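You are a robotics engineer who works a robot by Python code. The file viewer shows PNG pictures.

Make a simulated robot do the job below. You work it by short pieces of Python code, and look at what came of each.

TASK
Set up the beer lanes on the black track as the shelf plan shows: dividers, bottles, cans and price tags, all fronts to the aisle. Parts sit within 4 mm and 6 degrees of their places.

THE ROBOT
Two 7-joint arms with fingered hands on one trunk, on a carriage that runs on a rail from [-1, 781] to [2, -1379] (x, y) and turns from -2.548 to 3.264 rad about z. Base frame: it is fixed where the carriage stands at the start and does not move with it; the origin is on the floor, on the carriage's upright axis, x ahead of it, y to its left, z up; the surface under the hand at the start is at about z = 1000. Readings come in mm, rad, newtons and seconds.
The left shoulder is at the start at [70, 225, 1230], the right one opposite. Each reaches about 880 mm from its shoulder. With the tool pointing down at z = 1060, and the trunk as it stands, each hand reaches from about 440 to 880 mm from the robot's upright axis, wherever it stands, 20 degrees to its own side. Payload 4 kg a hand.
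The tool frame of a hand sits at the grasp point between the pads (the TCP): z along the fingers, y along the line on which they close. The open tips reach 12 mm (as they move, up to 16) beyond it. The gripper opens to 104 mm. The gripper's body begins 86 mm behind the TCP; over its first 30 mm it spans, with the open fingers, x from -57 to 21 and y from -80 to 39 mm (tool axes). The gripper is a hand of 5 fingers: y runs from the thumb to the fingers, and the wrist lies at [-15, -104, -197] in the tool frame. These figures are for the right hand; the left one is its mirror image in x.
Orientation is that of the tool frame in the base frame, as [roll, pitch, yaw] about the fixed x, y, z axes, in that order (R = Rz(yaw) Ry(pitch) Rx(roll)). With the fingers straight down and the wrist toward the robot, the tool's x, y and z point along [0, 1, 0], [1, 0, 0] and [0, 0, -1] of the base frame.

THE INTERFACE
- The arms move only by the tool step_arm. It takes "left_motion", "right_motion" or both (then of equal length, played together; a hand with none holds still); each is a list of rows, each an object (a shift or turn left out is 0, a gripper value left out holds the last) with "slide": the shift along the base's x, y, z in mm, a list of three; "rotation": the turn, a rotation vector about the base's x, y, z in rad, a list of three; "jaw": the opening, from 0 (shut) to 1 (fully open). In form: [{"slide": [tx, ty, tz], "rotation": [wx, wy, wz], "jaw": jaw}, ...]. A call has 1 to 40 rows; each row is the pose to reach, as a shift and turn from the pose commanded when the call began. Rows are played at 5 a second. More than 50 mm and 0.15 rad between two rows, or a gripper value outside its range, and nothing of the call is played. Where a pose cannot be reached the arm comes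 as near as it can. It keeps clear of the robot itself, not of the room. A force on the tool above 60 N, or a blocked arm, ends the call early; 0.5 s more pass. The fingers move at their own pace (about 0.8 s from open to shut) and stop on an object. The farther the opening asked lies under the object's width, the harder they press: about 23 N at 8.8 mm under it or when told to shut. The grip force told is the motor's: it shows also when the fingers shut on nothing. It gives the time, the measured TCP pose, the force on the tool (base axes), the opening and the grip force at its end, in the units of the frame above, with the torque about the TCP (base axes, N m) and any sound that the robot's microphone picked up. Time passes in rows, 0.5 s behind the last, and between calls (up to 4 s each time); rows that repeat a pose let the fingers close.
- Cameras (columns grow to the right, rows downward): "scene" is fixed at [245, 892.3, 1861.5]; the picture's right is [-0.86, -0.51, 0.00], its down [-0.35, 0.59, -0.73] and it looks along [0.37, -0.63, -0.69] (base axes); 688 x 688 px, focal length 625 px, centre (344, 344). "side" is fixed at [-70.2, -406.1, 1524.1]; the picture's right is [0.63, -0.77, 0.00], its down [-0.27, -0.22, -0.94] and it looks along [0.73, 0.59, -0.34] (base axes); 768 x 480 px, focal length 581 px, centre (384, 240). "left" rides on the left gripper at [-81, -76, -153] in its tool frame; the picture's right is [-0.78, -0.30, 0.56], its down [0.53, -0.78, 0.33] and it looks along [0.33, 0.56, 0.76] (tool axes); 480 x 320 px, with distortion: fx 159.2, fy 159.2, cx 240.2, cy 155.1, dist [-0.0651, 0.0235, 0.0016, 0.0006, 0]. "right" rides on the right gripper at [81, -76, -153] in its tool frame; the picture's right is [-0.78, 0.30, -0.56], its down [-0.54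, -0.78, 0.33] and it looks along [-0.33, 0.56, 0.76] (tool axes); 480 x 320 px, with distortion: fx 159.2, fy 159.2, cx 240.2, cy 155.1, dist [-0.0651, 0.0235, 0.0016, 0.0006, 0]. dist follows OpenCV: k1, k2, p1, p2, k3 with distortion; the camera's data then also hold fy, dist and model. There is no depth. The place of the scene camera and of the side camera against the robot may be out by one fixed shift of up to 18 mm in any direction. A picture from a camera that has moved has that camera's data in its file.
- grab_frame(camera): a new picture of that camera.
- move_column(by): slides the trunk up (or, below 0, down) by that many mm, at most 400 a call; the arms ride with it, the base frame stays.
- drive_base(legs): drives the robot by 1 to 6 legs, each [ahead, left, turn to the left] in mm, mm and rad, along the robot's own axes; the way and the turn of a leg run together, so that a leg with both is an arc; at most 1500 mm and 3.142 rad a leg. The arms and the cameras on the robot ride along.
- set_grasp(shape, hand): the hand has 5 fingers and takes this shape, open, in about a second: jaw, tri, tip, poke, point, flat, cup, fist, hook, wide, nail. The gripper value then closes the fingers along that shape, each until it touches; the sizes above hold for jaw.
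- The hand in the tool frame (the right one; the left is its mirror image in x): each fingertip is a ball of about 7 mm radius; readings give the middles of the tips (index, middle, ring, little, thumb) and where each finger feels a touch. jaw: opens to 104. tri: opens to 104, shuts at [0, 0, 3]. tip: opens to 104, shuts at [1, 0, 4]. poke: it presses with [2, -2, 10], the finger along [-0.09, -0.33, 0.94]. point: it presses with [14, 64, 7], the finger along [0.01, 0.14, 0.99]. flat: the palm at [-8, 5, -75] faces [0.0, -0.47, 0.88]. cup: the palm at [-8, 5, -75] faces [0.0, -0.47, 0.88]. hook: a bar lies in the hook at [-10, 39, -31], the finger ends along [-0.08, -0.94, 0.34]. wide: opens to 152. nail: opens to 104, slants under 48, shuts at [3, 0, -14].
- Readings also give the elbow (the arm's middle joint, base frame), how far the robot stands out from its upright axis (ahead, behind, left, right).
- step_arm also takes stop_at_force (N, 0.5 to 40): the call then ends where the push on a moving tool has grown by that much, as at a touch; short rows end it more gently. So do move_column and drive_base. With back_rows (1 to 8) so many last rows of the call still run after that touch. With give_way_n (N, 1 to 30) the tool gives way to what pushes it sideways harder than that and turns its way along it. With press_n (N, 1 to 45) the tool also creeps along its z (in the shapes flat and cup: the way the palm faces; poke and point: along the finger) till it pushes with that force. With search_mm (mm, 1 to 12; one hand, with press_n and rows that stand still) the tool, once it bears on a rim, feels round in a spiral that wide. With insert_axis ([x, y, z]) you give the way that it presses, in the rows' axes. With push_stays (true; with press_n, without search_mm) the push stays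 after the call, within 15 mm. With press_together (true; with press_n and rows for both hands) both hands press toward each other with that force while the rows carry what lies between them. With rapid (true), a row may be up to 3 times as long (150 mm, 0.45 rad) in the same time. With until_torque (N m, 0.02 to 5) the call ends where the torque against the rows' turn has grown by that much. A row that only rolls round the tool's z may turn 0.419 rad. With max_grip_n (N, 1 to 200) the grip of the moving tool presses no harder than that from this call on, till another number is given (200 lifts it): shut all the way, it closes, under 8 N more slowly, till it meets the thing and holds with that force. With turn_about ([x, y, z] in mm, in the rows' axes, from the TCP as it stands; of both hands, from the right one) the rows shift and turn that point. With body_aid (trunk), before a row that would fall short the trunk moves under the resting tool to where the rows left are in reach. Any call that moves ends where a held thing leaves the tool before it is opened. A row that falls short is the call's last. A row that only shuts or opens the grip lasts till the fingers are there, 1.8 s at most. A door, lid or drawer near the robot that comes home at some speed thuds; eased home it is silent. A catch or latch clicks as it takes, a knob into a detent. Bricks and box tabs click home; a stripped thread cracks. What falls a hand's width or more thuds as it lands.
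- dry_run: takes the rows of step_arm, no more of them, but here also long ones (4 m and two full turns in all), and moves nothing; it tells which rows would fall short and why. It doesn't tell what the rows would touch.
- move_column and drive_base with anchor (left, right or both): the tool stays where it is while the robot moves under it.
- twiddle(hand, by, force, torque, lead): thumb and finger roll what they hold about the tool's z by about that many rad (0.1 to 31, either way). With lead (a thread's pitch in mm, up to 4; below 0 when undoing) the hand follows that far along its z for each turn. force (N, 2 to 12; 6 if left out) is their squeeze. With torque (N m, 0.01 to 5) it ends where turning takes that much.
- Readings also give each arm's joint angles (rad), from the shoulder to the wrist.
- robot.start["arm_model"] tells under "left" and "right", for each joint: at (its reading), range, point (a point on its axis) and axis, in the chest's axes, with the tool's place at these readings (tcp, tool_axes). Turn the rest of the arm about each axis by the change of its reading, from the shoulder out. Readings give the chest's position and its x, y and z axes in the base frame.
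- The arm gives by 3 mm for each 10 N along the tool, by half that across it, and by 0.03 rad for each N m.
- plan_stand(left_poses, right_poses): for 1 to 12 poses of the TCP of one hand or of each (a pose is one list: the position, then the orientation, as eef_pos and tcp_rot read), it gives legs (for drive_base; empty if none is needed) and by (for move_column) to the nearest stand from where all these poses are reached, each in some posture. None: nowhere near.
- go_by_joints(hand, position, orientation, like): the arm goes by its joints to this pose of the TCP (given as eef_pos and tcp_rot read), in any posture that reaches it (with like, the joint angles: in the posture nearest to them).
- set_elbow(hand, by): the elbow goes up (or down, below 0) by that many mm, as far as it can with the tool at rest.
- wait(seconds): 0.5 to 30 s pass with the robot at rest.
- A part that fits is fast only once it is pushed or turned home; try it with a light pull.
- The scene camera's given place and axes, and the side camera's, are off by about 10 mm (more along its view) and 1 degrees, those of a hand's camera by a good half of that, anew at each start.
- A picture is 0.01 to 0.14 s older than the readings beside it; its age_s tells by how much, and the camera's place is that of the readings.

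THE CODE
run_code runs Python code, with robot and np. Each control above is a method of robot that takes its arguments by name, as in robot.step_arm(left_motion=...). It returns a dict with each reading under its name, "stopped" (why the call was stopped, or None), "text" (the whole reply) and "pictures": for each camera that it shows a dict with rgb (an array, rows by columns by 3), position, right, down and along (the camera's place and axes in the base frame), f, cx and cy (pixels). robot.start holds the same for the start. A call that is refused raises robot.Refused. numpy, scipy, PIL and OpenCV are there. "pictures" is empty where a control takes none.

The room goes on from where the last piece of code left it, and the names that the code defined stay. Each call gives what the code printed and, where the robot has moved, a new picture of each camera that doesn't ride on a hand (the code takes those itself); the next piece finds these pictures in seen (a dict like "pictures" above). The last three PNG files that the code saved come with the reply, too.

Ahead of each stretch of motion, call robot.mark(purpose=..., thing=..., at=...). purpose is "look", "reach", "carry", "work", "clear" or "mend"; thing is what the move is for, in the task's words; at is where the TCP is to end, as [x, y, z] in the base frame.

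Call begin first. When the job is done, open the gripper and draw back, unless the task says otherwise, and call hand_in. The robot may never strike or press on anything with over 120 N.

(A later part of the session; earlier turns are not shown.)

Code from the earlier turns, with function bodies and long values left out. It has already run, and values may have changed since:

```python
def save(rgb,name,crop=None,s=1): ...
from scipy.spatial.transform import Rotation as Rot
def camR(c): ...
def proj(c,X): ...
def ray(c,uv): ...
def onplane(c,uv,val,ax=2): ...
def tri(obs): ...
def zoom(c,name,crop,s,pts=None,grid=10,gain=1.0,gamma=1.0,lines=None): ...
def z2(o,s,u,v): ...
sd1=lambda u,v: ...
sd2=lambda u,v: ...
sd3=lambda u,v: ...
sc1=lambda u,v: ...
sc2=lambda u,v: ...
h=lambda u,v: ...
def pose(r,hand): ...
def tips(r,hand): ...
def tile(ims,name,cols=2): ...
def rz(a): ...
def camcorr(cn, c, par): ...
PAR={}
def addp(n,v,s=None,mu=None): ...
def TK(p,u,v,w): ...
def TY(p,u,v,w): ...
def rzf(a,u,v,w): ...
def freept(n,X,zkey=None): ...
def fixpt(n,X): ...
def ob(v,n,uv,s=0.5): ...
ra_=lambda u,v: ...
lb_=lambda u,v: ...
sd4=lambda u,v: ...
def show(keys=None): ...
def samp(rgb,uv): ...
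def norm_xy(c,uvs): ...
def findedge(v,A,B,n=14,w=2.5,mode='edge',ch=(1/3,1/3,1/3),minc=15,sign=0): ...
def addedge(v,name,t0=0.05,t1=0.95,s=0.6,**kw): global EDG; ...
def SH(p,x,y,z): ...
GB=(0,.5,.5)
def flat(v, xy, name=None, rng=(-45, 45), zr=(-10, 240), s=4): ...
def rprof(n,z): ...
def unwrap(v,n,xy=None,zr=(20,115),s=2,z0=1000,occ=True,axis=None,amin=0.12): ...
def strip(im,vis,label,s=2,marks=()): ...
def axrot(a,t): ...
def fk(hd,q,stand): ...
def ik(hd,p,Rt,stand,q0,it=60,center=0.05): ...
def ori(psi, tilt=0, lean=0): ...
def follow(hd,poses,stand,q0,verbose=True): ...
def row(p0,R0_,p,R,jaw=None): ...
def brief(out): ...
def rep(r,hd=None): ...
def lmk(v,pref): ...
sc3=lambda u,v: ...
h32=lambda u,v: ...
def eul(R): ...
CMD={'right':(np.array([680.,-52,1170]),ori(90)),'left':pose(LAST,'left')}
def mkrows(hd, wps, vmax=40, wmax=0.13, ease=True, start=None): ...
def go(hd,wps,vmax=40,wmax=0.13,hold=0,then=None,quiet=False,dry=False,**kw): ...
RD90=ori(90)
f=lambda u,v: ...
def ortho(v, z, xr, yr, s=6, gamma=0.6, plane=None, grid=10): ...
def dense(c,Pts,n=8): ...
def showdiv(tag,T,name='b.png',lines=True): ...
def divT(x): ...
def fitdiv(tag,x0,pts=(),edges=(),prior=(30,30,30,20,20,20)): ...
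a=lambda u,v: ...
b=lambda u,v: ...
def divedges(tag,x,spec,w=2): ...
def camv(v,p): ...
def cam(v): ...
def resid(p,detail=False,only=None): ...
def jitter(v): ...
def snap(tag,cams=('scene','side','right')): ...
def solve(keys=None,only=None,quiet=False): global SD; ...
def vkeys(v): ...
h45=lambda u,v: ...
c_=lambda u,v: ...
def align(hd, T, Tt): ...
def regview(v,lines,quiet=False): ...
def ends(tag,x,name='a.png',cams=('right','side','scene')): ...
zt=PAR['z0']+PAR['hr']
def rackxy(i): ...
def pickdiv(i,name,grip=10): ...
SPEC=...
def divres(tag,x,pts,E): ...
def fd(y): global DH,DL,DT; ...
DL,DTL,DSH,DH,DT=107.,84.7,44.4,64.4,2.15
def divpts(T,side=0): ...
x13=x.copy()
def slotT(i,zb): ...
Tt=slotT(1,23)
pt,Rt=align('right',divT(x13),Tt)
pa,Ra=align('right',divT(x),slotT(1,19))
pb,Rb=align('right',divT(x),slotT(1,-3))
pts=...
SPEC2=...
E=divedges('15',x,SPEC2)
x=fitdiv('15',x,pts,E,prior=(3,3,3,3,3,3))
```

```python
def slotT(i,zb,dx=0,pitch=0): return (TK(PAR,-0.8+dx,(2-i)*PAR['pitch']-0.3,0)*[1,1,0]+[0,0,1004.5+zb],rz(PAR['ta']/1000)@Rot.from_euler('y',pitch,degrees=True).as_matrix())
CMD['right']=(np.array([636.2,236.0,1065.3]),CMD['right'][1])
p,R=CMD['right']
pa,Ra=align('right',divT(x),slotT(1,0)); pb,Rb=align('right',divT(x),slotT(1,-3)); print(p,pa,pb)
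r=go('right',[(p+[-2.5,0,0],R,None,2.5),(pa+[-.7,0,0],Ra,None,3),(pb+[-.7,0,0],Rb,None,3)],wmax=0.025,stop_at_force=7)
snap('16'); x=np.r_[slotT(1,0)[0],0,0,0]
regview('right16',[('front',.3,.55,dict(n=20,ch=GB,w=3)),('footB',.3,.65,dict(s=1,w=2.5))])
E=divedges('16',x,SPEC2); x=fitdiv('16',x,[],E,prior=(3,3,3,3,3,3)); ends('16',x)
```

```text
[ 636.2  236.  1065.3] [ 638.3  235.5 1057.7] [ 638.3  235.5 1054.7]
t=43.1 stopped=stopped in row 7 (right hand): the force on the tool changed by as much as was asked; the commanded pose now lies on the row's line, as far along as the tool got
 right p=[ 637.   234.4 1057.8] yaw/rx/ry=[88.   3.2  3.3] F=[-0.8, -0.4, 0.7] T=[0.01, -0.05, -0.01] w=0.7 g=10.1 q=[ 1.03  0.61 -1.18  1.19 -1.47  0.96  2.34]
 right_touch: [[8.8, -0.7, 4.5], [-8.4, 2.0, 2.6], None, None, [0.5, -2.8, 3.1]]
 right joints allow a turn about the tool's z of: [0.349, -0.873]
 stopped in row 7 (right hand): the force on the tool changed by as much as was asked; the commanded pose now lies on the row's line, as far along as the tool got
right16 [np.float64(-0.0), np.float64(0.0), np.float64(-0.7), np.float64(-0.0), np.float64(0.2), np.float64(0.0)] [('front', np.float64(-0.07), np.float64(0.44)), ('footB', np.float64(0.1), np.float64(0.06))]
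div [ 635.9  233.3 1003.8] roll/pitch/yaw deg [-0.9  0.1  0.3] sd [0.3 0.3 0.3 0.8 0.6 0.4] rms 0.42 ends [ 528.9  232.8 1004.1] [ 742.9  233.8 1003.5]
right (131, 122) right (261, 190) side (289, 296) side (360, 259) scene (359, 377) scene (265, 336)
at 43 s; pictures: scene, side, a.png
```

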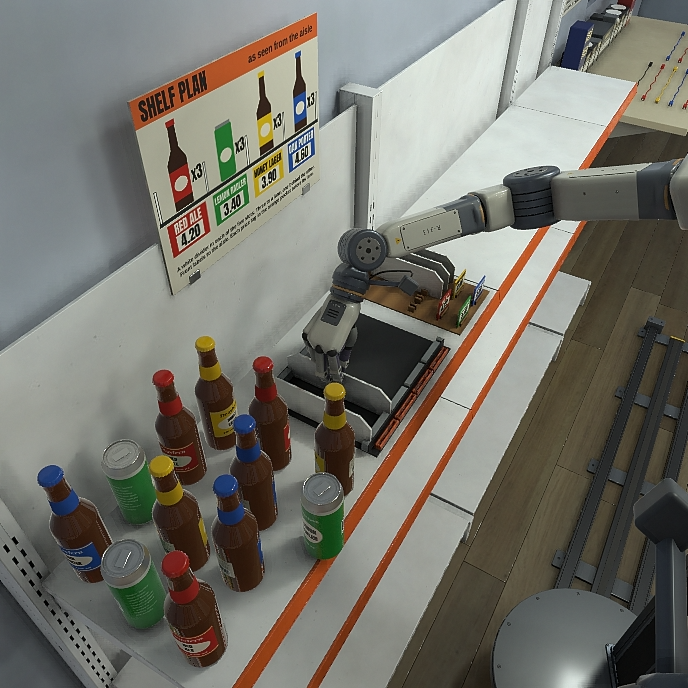

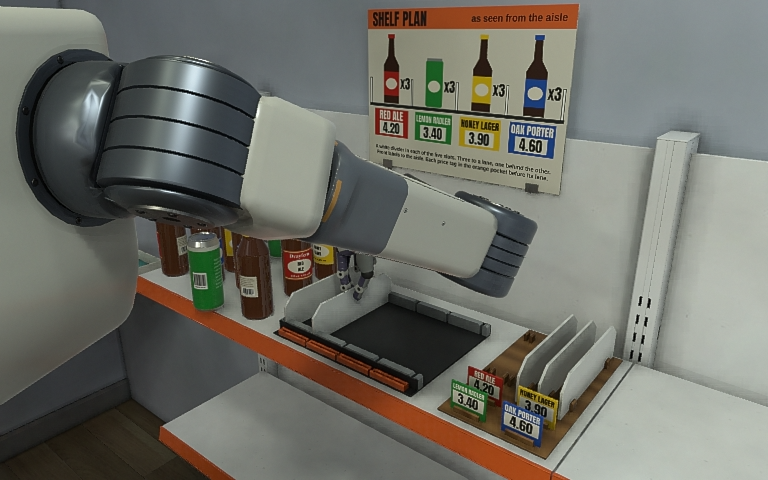

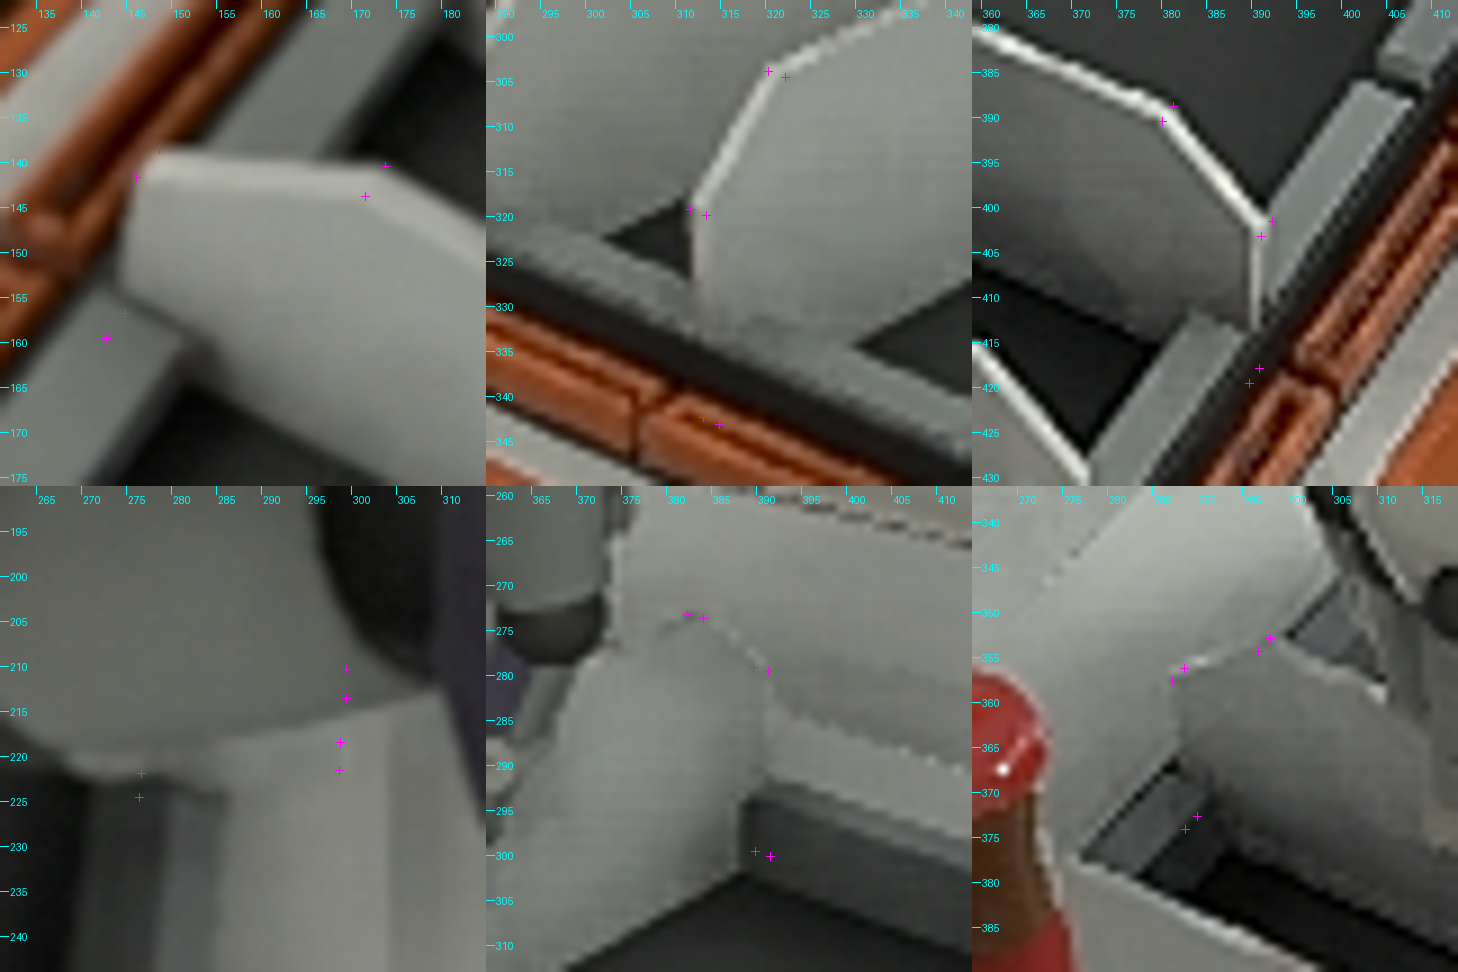

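```python
def release_to_rack(prev,i,name):
    p,R=CMD['right']
    robot.mark(purpose='clear',thing=prev,at=[round(p[0]),round(p[1]),1095])
    go('right',[(p+[0,0,0.3],R,0.14)],hold=1,quiet=True)
    g=rackxy(i); robot.mark(purpose='reach',thing=name,at=[round(g[0]),round(g[1]),1061])
    go('right',[(p+[0,0,36],R,None,20),((692,g[1]+25,1100),RD90,None,38),((g[0],g[1]+1.2,1086),RD90,None,18)],quiet=True)
def measdiv(tag,i,x0,w=(5,3,2)):
    t=(slotT(i,0)[0][1]+200)/950; tb=(slotT(i,0)[0][1]-24)/280
    snap(tag); regview('right'+tag,[('front',max(t-.16,0.02),t+.09,dict(n=20,ch=GB,w=3))]+([('footB',max(tb-.45,.0),tb-.1,dict(s=1,w=2.5))] if i<4 else []),quiet=True)
    x=np.array(x0,float)
    for ww in w:
        sp=SPEC if ww<4 else [s for s in SPEC if (s[0],s[1]) in(('scene',5),('side',5),('scene',3),('scene',4))]
        E=divedges(tag,x,sp,w=ww); x=fitdiv(tag,x,[],E,prior=(3,5,3,5,3,5))
    ends(tag,x); return x
release_to_rack('second divider',2,'third divider')
ok=pickdiv(2,'third divider')
if ok: x=measdiv('17',2,np.r_[slotT(2,0)[0][:2]+[0,-3],1039.5,-4,0,1])
```

```text
t=50.5 stopped=None
 right p=[ 699.1 -115.2 1059.8] yaw/rx/ry=[89.8 -0.   0.3] F=[1.2, 0.9, 0.0] T=[0.01, 0.02, 0.0] w=0.5 g=10.0 q=[ 0.92  1.04 -1.    0.89 -1.15  1.3   1.59]
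 right_touch: [[7.9, 1.0, 3.8], [-10.5, 1.4, 4.7], None, None, [-0.2, -3.5, 3.3]]
 right joints allow a turn about the tool's z of: [0.873, -0.524]
t=53.7 stopped=None
 right p=[ 636.   164.9 1094.9] yaw/rx/ry=[89.8 -0.1  0.3] F=[0.1, 0.0, -1.4] T=[-0.03, 0.01, -0.01] w=0.0 g=9.9 q=[ 1.03  0.8  -1.14  1.39 -1.49  1.04  2.36]
 right_touch: [[7.8, 1.1, 3.2], [-8.8, 1.1, 3.1], None, None, [-0.6, -3.4, 3.2]]
 right joints allow a turn about the tool's z of: [0.349, -5.585]
[[7.8, 5.7, 3.8], [-9.9, 5.9, 4.2], [-25.1, -4.9, -65.4], [-36.0, -6.4, -70.0], [0.5, -8.3, 2.5]]
div [ 634.4  161.1 1039.4] roll/pitch/yaw deg [-2.7  0.4 -0.3] sd [0.6 0.5 0.5 3.1 0.8 0.8] rms 0.13 ends [ 527.4  161.7 1040.1] [ 741.4  160.6 1038.6]
div [ 634.3  160.6 1039. ] roll/pitch/yaw deg [-2.2  0.5 -0.3] sd [0.2 0.3 0.3 0.7 0.5 0.3] rms 0.41 ends [ 527.3  161.2 1039.8] [ 741.3  160.  1038.1]
div [ 634.3  160.6 1039. ] roll/pitch/yaw deg [-2.2  0.5 -0.3] sd [0.2 0.3 0.3 0.7 0.5 0.3] rms 0.41 ends [ 527.3  161.1 1039.8] [ 741.3  160.  1038.1]
right (133, 116) right (256, 192) side (319, 290) side (390, 253) scene (380, 338) scene (287, 300)
at 54 s; pictures: scene, side, a.png
```

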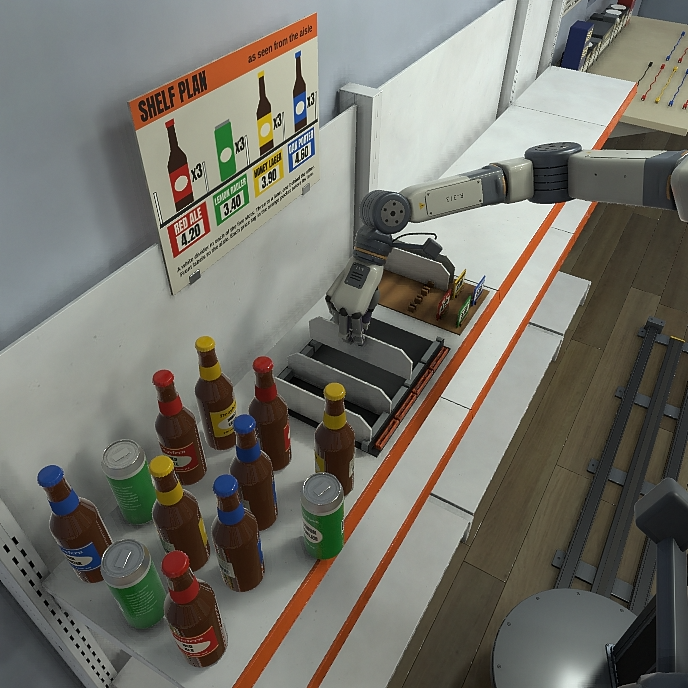

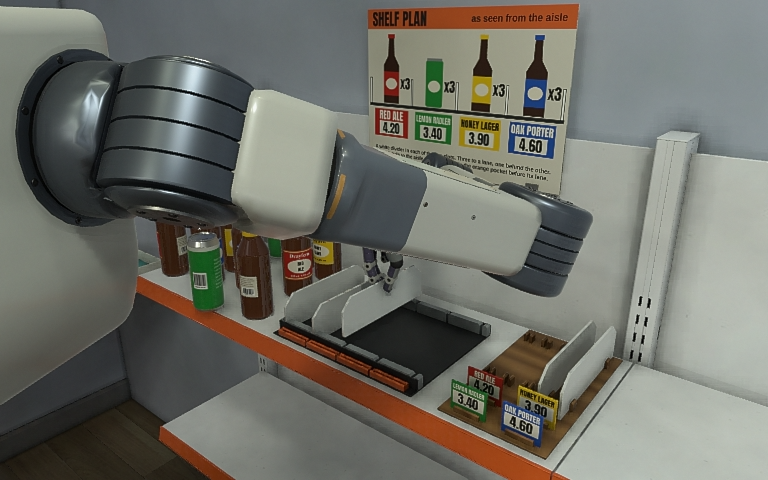

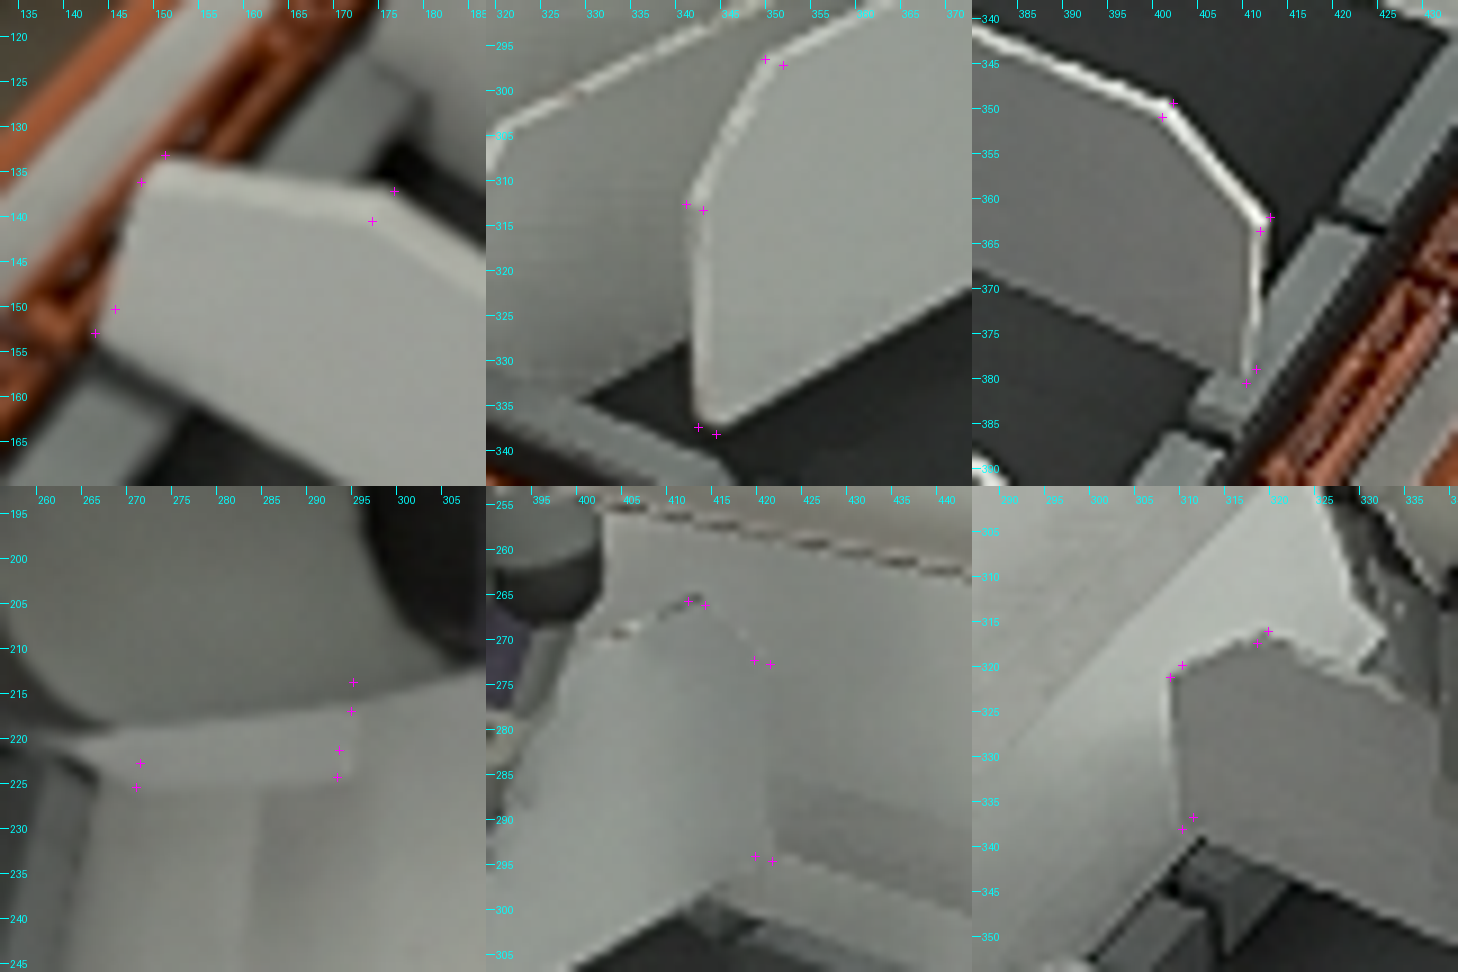

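```python
def slotT(i,zb,dx=0,pitch=0): return (TK(PAR,-1.2+dx,(2-i)*PAR['pitch']-0.4,0)*[1,1,0]+[0,0,1004+zb],rz(PAR['ta']/1000)@Rot.from_euler('y',pitch,degrees=True).as_matrix())
def insertdiv(tag,i,x):
    w=[align('right',divT(x),slotT(i,zb)) for zb in(25,-3)]
    r=go('right',[w[0]+(None,4),w[1]+(None,4)],wmax=0.02,stop_at_force=5)
    t=(slotT(i,0)[0][1]+200)/950; tb=(slotT(i,0)[0][1]-24)/280
    snap(tag); regview('right'+tag,[('front',max(t-.16,0.02),t+.09,dict(n=20,ch=GB,w=3))]+([('footB',max(tb-.45,.0),tb-.1,dict(s=1,w=2.5))] if i<4 else []),quiet=True)
    x=np.r_[slotT(i,0)[0],0,0,0]
    E=divedges(tag,x,SPEC2); x=fitdiv(tag,x,[],E,prior=(3,3,3,3,3,3)); ends(tag,x); return x
x=insertdiv('18',2,x)
```

```text
t=56.2 stopped=stopped in row 10 (right hand): the force on the tool changed by as much as was asked; the commanded pose now lies on the row's line, as far along as the tool got
 right p=[ 637.8  167.7 1068.1] yaw/rx/ry=[89.8  1.9 -0.5] F=[0.4, -0.4, 0.9] T=[-0.01, 0.02, -0.01] w=0.0 g=10.3 q=[ 0.98  0.79 -1.13  1.35 -1.48  0.97  2.29]
 right_touch: [[8.8, 0.7, 4.2], [-9.4, 0.7, 4.5], None, None, [0.1, -2.5, 3.5]]
 right joints allow a turn about the tool's z of: [0.349, -5.585]
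 stopped in row 10 (right hand): the force on the tool changed by as much as was asked; the commanded pose now lies on the row's line, as far along as the tool got
none side 5
none side 2
none scene 3
div [ 638.6  164.1 1008.2] roll/pitch/yaw deg [-1.3 -2.2  0.8] sd [0.7 0.6 1.5 1.1 2.1 0.6] rms 0.85 ends [ 531.7  162.6 1004. ] [ 745.5  165.6 1012.3]
right (131, 119) right (256, 190) side (320, 308) side (388, 264) scene (377, 351) scene (285, 311)
at 56 s; pictures: scene, side, a.png
```

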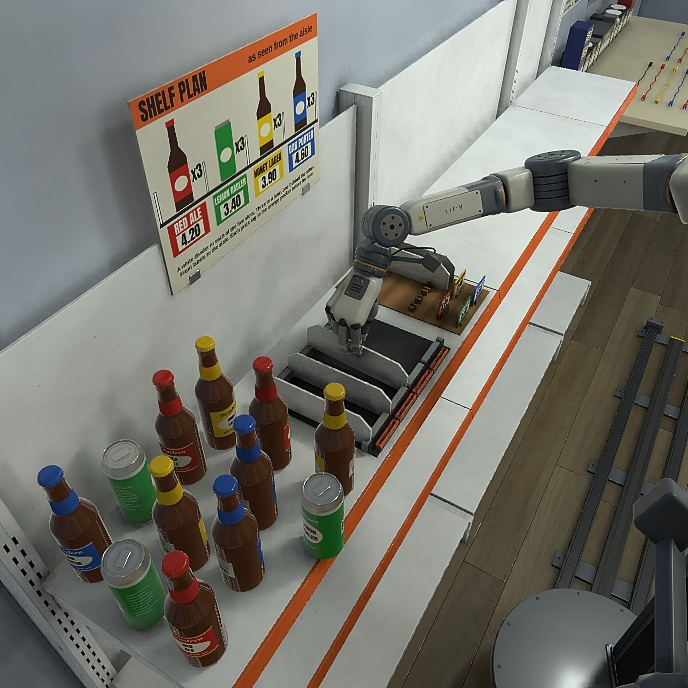

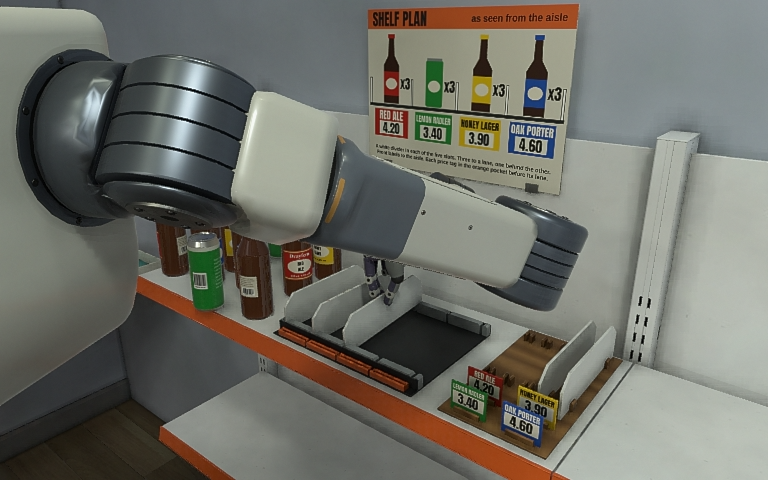

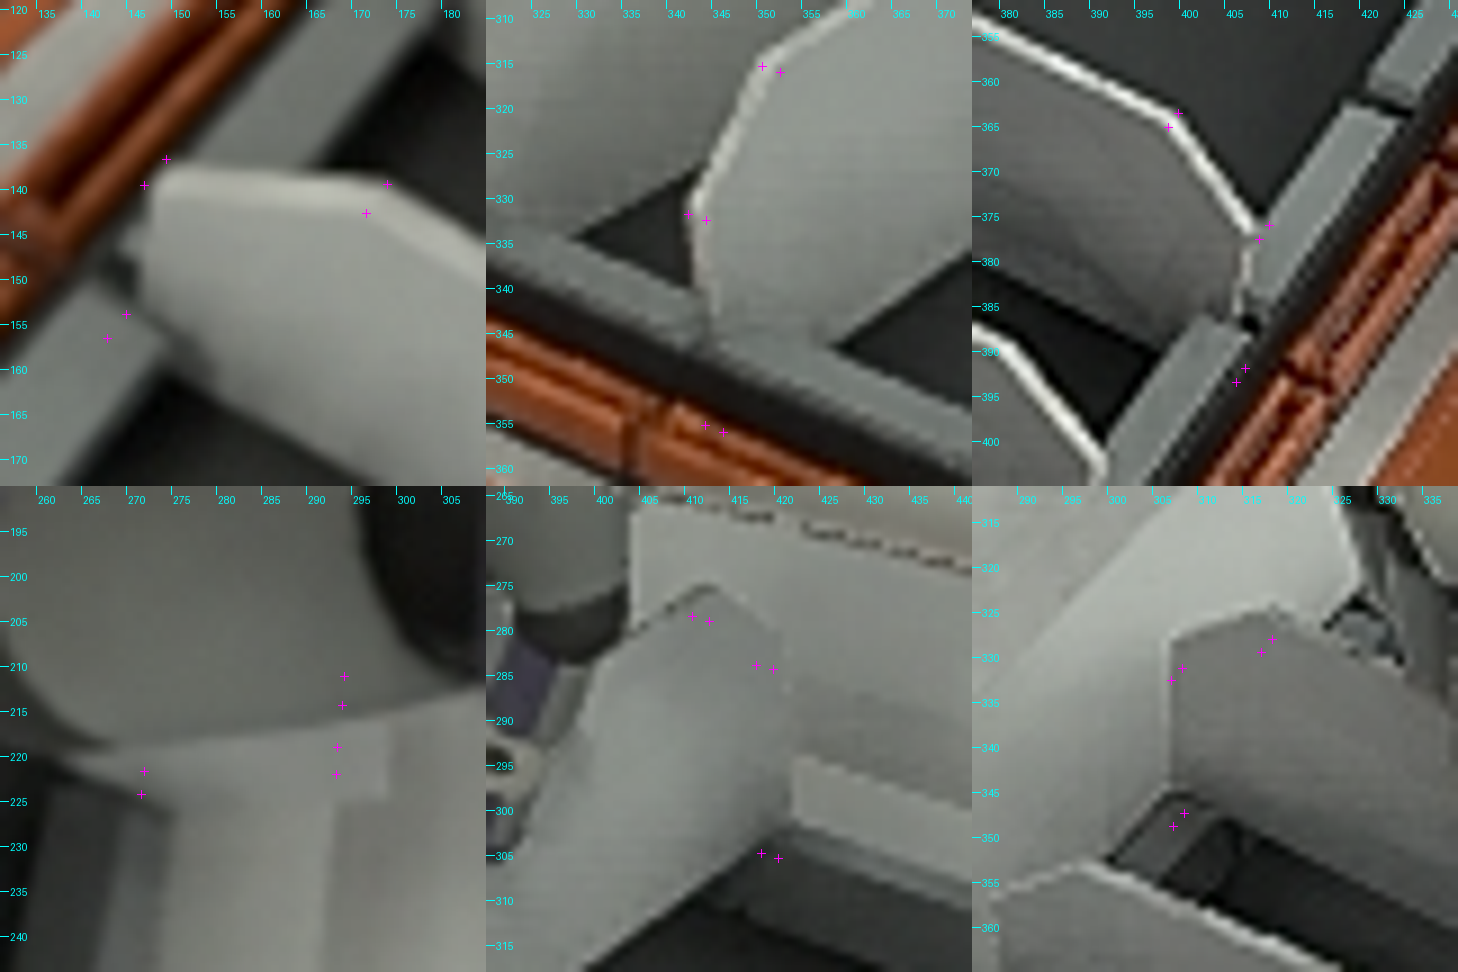

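```python
pts=[('right',1,(147.7,140.7)),('right',2,(172,143)),('side',1,(344,332)),('side',2,(351.7,315.5)),('side',3,(413.3,275.3)),('side',4,(421,280.5)),
('scene',1,(408,378)),('scene',2,(398.7,365.3)),('scene',3,(317.5,325)),('scene',4,(306.7,328.3)),('scene',5,(307,345))]
x=fitdiv('18',x,pts)
E=divedges('18',x,SPEC2); x=fitdiv('18',x,pts,E,prior=(3,3,3,3,3,3))
tile([ortho(v,zt,(720,765),(135,195),s=11) for v in ['right18','right13','scene18','scene1']],'a.png',2)
```

```text
div [ 641.4  163.5 1012.3] roll/pitch/yaw deg [-1.2 -4.8  0.2] sd [0.4 1.6 0.5 2.9 0.5 0.5] rms 0.76 ends [ 534.8  163.2 1003.4] [ 748.   163.9 1021.2]
div [ 641.2  163.2 1012.4] roll/pitch/yaw deg [-1.5 -4.8  0.1] sd [0.2 0.4 0.3 0.8 0.4 0.3] rms 0.57 ends [ 534.6  162.9 1003.5] [ 747.9  163.5 1021.3]
at 56 s; pictures: a.png
```

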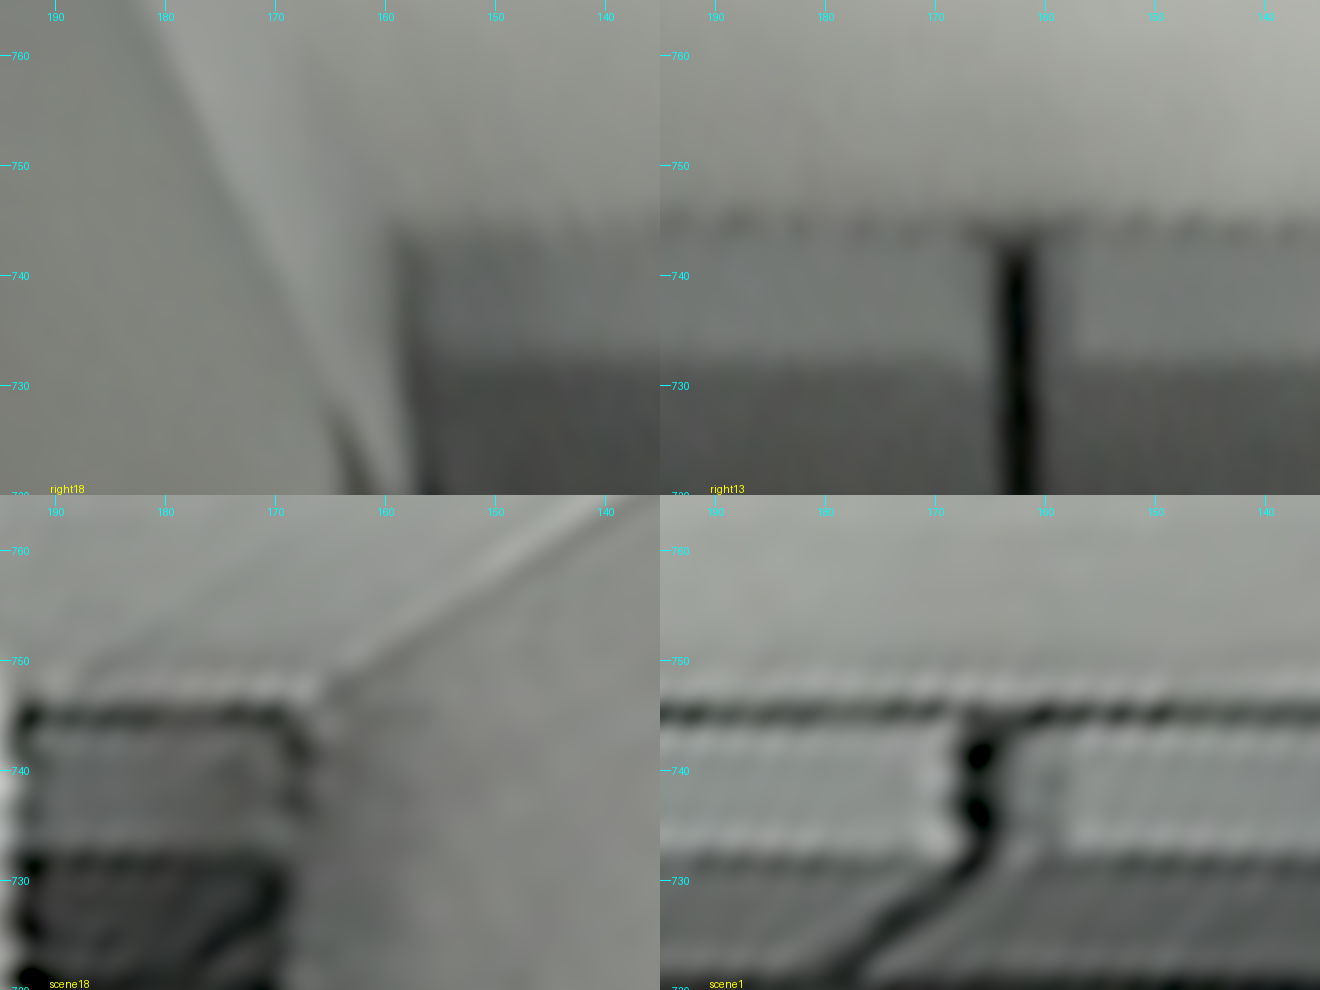

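```python
robot.mark(purpose='mend',thing='third divider',at=[637,167,1058])
p,R=CMD['right']
pa,Ra=align('right',divT(x),slotT(2,0)); pb,Rb=align('right',divT(x),slotT(2,-3)); print(p,pa,pb)
r=go('right',[(p+[-5.8,0,0.6],R,None,3),(pa+[-1,0,0],Ra,None,3),(pb+[-1,0,0],Rb,None,3)],wmax=0.025,stop_at_force=7)
def checkdiv(tag,i):
    t=(slotT(i,0)[0][1]+200)/950; tb=(slotT(i,0)[0][1]-24)/280
    snap(tag); regview('right'+tag,[('front',max(t-.16,0.02),t+.09,dict(n=20,ch=GB,w=3))]+([('footB',max(tb-.45,.0),tb-.1,dict(s=1,w=2.5))] if i<4 else []),quiet=True)
    x=np.r_[slotT(i,0)[0],0,0,0]
    E=divedges(tag,x,SPEC2); x=fitdiv(tag,x,[],E,prior=(3,3,3,3,3,3)); ends(tag,x); return x
x=checkdiv('19',2)
```

```text
[ 637.8  167.7 1068.1] [ 636.8  166.6 1059.9] [ 636.8  166.6 1056.9]
t=58.1 stopped=None
 right p=[ 636.   163.7 1060. ] yaw/rx/ry=[89.7  3.6  4.3] F=[1.4, 0.9, 4.8] T=[0.02, -0.02, -0.01] w=0.0 g=9.9 q=[ 0.96  0.75 -1.11  1.26 -1.39  1.02  2.22]
 right_touch: [[9.0, 1.4, 4.6], [-9.2, 0.8, 5.2], None, None, [-1.2, -2.6, 2.9]]
 right joints allow a turn about the tool's z of: [0.524, -1.222]
div [ 635.1  163.4 1003.8] roll/pitch/yaw deg [0.5 0.3 0.2] sd [0.3 0.4 0.3 0.8 0.5 0.4] rms 0.42 ends [ 528.1  163.  1004.4] [ 742.1  163.9 1003.2]
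right (132, 121) right (261, 191) side (320, 309) side (389, 269) scene (378, 351) scene (287, 314)
at 58 s; pictures: scene, side, a.png
```

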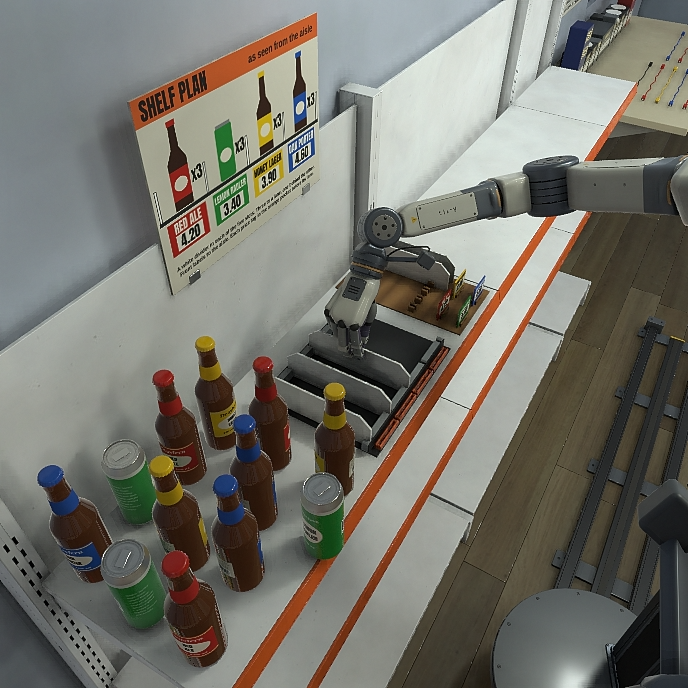

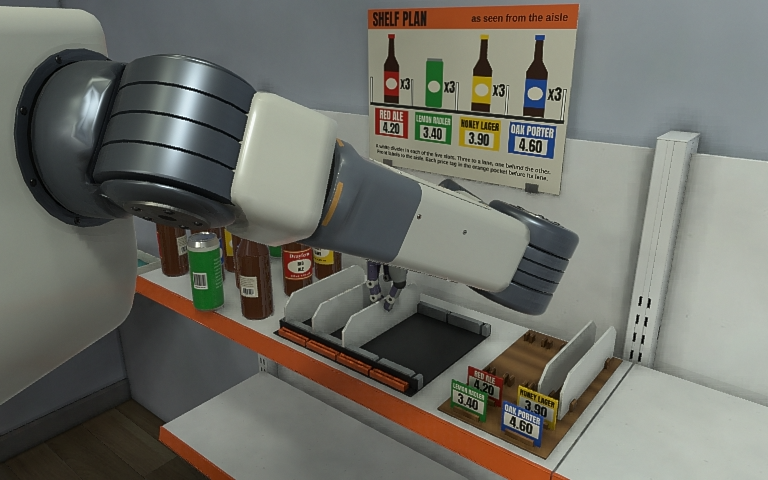

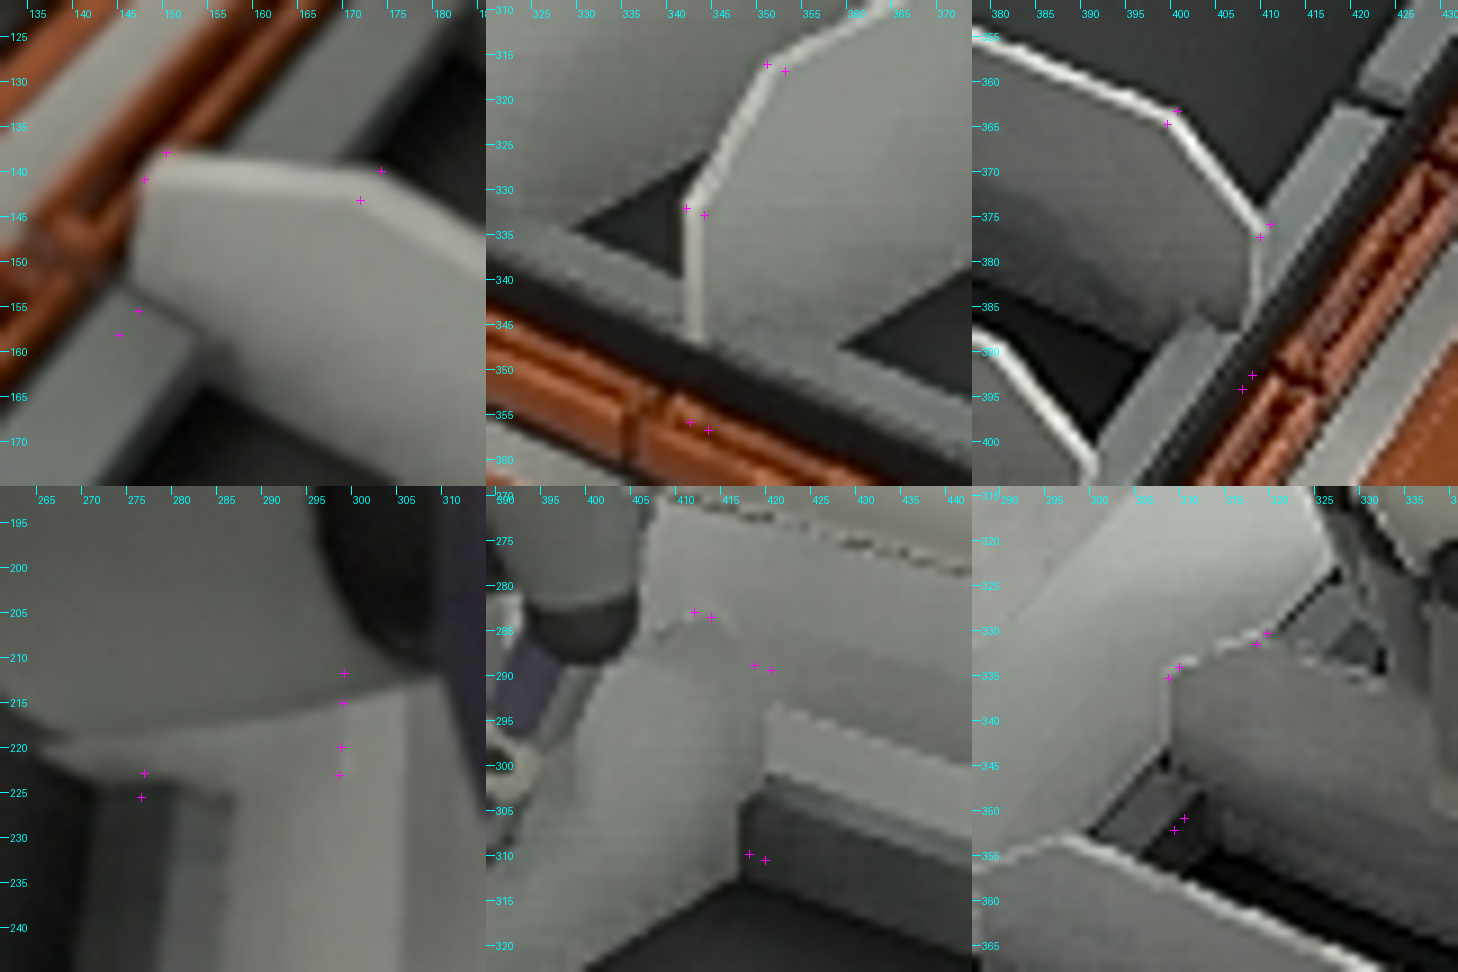

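```python
release_to_rack('third divider',3,'fourth divider')
ok=pickdiv(3,'fourth divider')
if ok: x=measdiv('20',3,np.r_[slotT(3,0)[0][:2]+[-1,-3],1039.5,-4,0,1])
```

```text
t=66.1 stopped=None
 right p=[ 697.1 -149.5 1058.3] yaw/rx/ry=[90.4 -0.1  0.4] F=[-0.3, -0.5, 1.0] T=[0.03, 0.01, 0.01] w=1.9 g=10.4 q=[ 0.9   1.04 -0.96  0.8  -1.15  1.36  1.5 ]
 right_touch: [[9.0, 1.9, 3.8], [-8.8, 2.4, 3.6], None, None, [-0.5, -2.6, 2.3]]
 right joints allow a turn about the tool's z of: [1.047, -0.349]
t=69.1 stopped=None
 right p=[ 635.    89.4 1093.4] yaw/rx/ry=[90.3 -0.1  0.4] F=[0.7, 0.1, -1.2] T=[-0.01, 0.0, -0.01] w=1.1 g=10.0 q=[ 0.95  0.95 -1.07  1.44 -1.41  1.07  2.23]
 right_touch: [[7.6, 1.2, 3.4], [-9.6, 1.2, 4.3], None, None, [-0.2, -2.9, 3.6]]
 right joints allow a turn about the tool's z of: [0.524, -5.585]
[[7.8, 5.6, 4.0], [-8.9, 5.8, 4.1], [-25.0, -5.4, -65.3], [-37.3, -5.7, -71.4], [-0.5, -7.9, 3.9]]
div [ 635.8   88.1 1038.9] roll/pitch/yaw deg [-1.5  0.5  0.3] sd [0.6 0.5 0.5 3.5 0.8 0.8] rms 0.15 ends [ 528.8   87.6 1039.9] [ 742.8   88.5 1038. ]
div [ 635.8   88.1 1038.1] roll/pitch/yaw deg [-1.8 -0.3  0.2] sd [0.2 0.3 0.3 0.7 0.6 0.4] rms 0.52 ends [ 528.8   87.7 1037.4] [ 742.8   88.5 1038.7]
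div [ 635.9   88.1 1038.1] roll/pitch/yaw deg [-1.9 -0.4  0.2] sd [0.2 0.3 0.3 0.7 0.6 0.4] rms 0.53 ends [ 528.9   87.8 1037.4] [ 742.9   88.4 1038.8]
right (135, 116) right (258, 192) side (355, 305) side (423, 263) scene (397, 314) scene (307, 278)
at 69 s; pictures: scene, side, a.png
```

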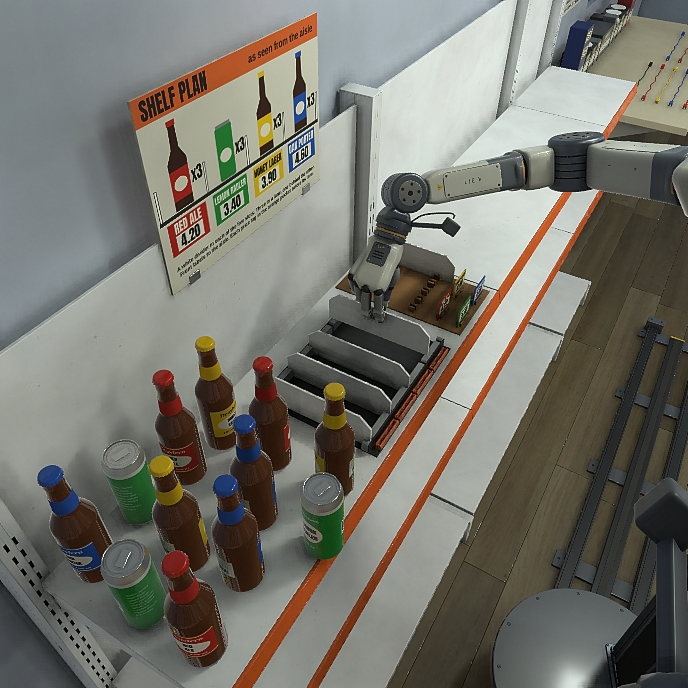

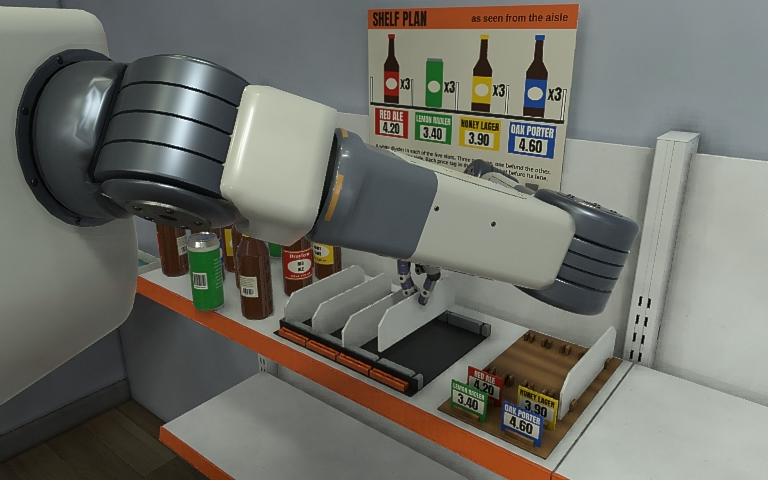

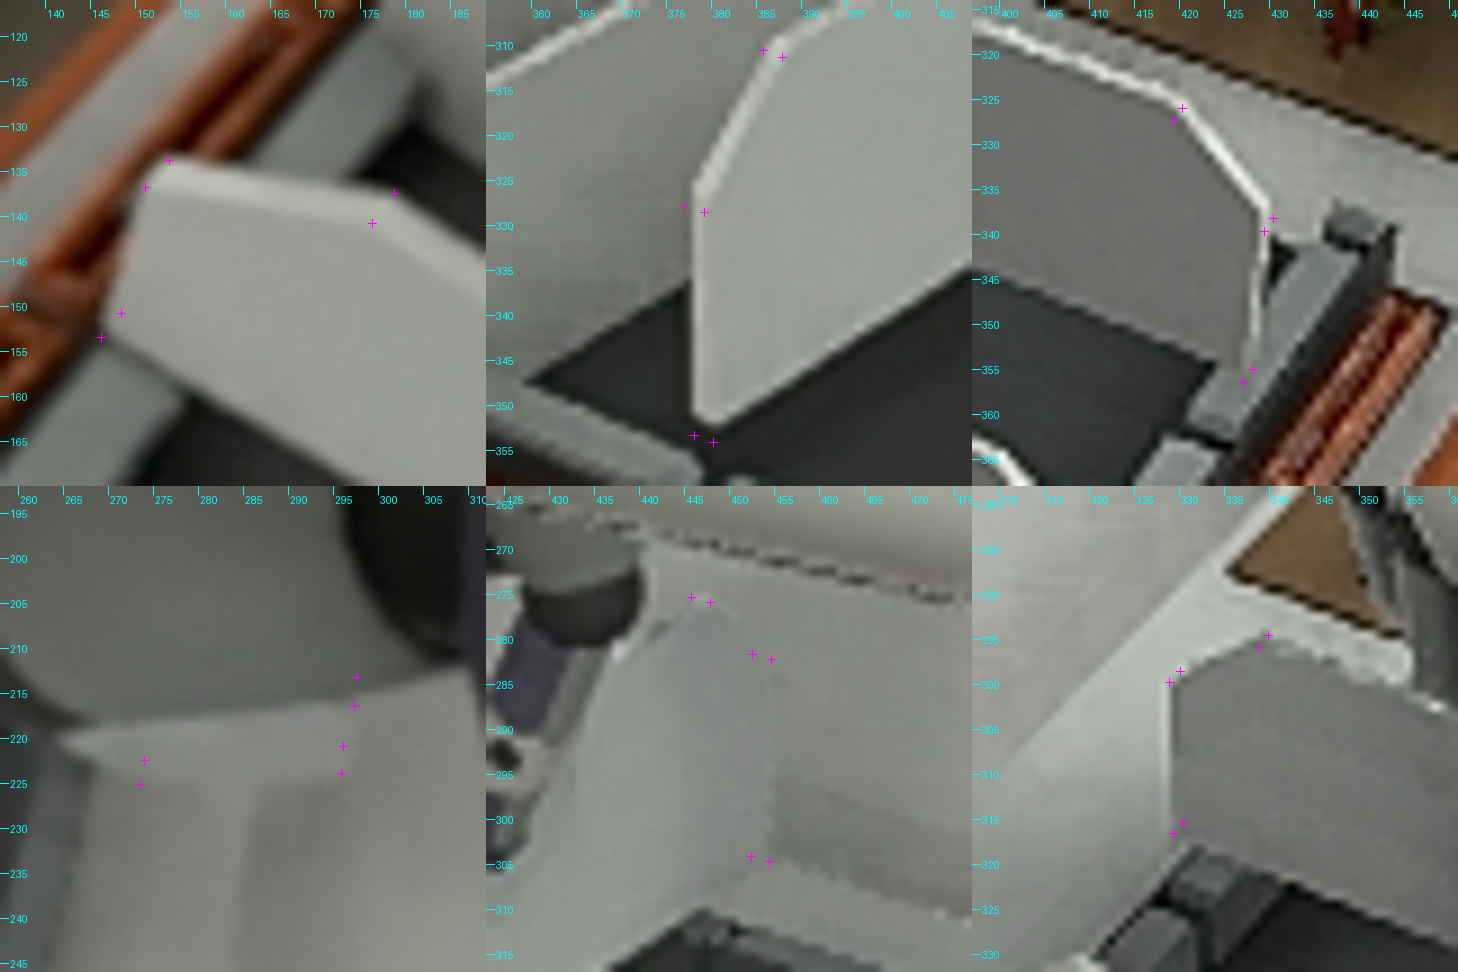

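```python
pts=[('right',0,(146,153)),('right',1,(150.5,136.5)),('right',2,(176,140.5)),('side',0,(380.3,352.3)),('side',1,(379.8,326.8)),('side',2,(388,309.8)),('side',3,(447.5,277)),
('scene',0,(427,355.3)),('scene',1,(428.7,338)),('scene',2,(418.7,326.3)),('scene',3,(338.7,296)),('scene',4,(329,300)),('scene',5,(329.3,316.8))]
x=fitdiv('20',x,pts)
SPEC3=[s for s in SPEC if not(s[0]=='scene' and s[1] in(0,1,2))]
E=divedges('20',x,SPEC3); x=fitdiv('20',x,pts,E)
def toeT(i,fx,fz,pitch):
    y=slotT(i,0)[0][1]; R=rz(PAR['ta']/1000)@Rot.from_euler('y',pitch,degrees=True).as_matrix()
    o=np.array([fx,y,fz])+R@[DL,0,0]; o[1]=y; return o,R
def toein(i,x):
    w=[align('right',divT(x),toeT(i,*a))+(None,v) for a,v in[((531.5,1026,-3.5),5),((531.5,1011,-3.5),4),((527.7,1010.5,-3.5),2.5),((527.3,1004,0),3),((527.3,1001,0),3)]]
    return go('right',w,wmax=0.025,stop_at_force=6)
r=toein(3,x); x=checkdiv('21',3)
```

```text
div [ 635.3   88.2 1039.4] roll/pitch/yaw deg [-1.5  0.4  0.5] sd [0.4 0.8 0.6 1.3 0.6 0.6] rms 0.83 ends [ 528.3   87.2 1040.1] [ 742.3   89.2 1038.6]
div [ 635.4   88.  1039. ] roll/pitch/yaw deg [-1.   0.5  0.4] sd [0.2 0.3 0.3 0.6 0.4 0.3] rms 0.46 ends [ 528.4   87.4 1039.9] [ 742.4   88.7 1038. ]
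t=72.4 stopped=None
 right p=[ 633.5   93.9 1057.8] yaw/rx/ry=[89.7  1.4 -0.7] F=[2.1, 0.1, 4.8] T=[0.0, 0.03, 0.0] w=1.1 g=10.0 q=[ 0.89  0.93 -1.07  1.41 -1.41  0.98  2.17]
 right_touch: [[7.4, 0.4, 4.5], [-9.4, 1.0, 3.1], None, None, [0.4, -3.4, 3.1]]
 right joints allow a turn about the tool's z of: [0.524, -5.585]
none scene 5
div [ 635.    93.4 1004. ] roll/pitch/yaw deg [-0.6  0.2  0.2] sd [0.2 0.4 0.4 0.9 0.6 0.4] rms 0.39 ends [ 528.    93.  1004.5] [ 742.    93.8 1003.6]
right (135, 116) right (258, 192) side (353, 323) side (420, 280) scene (395, 328) scene (306, 293)
at 72 s; pictures: scene, side, a.png
```

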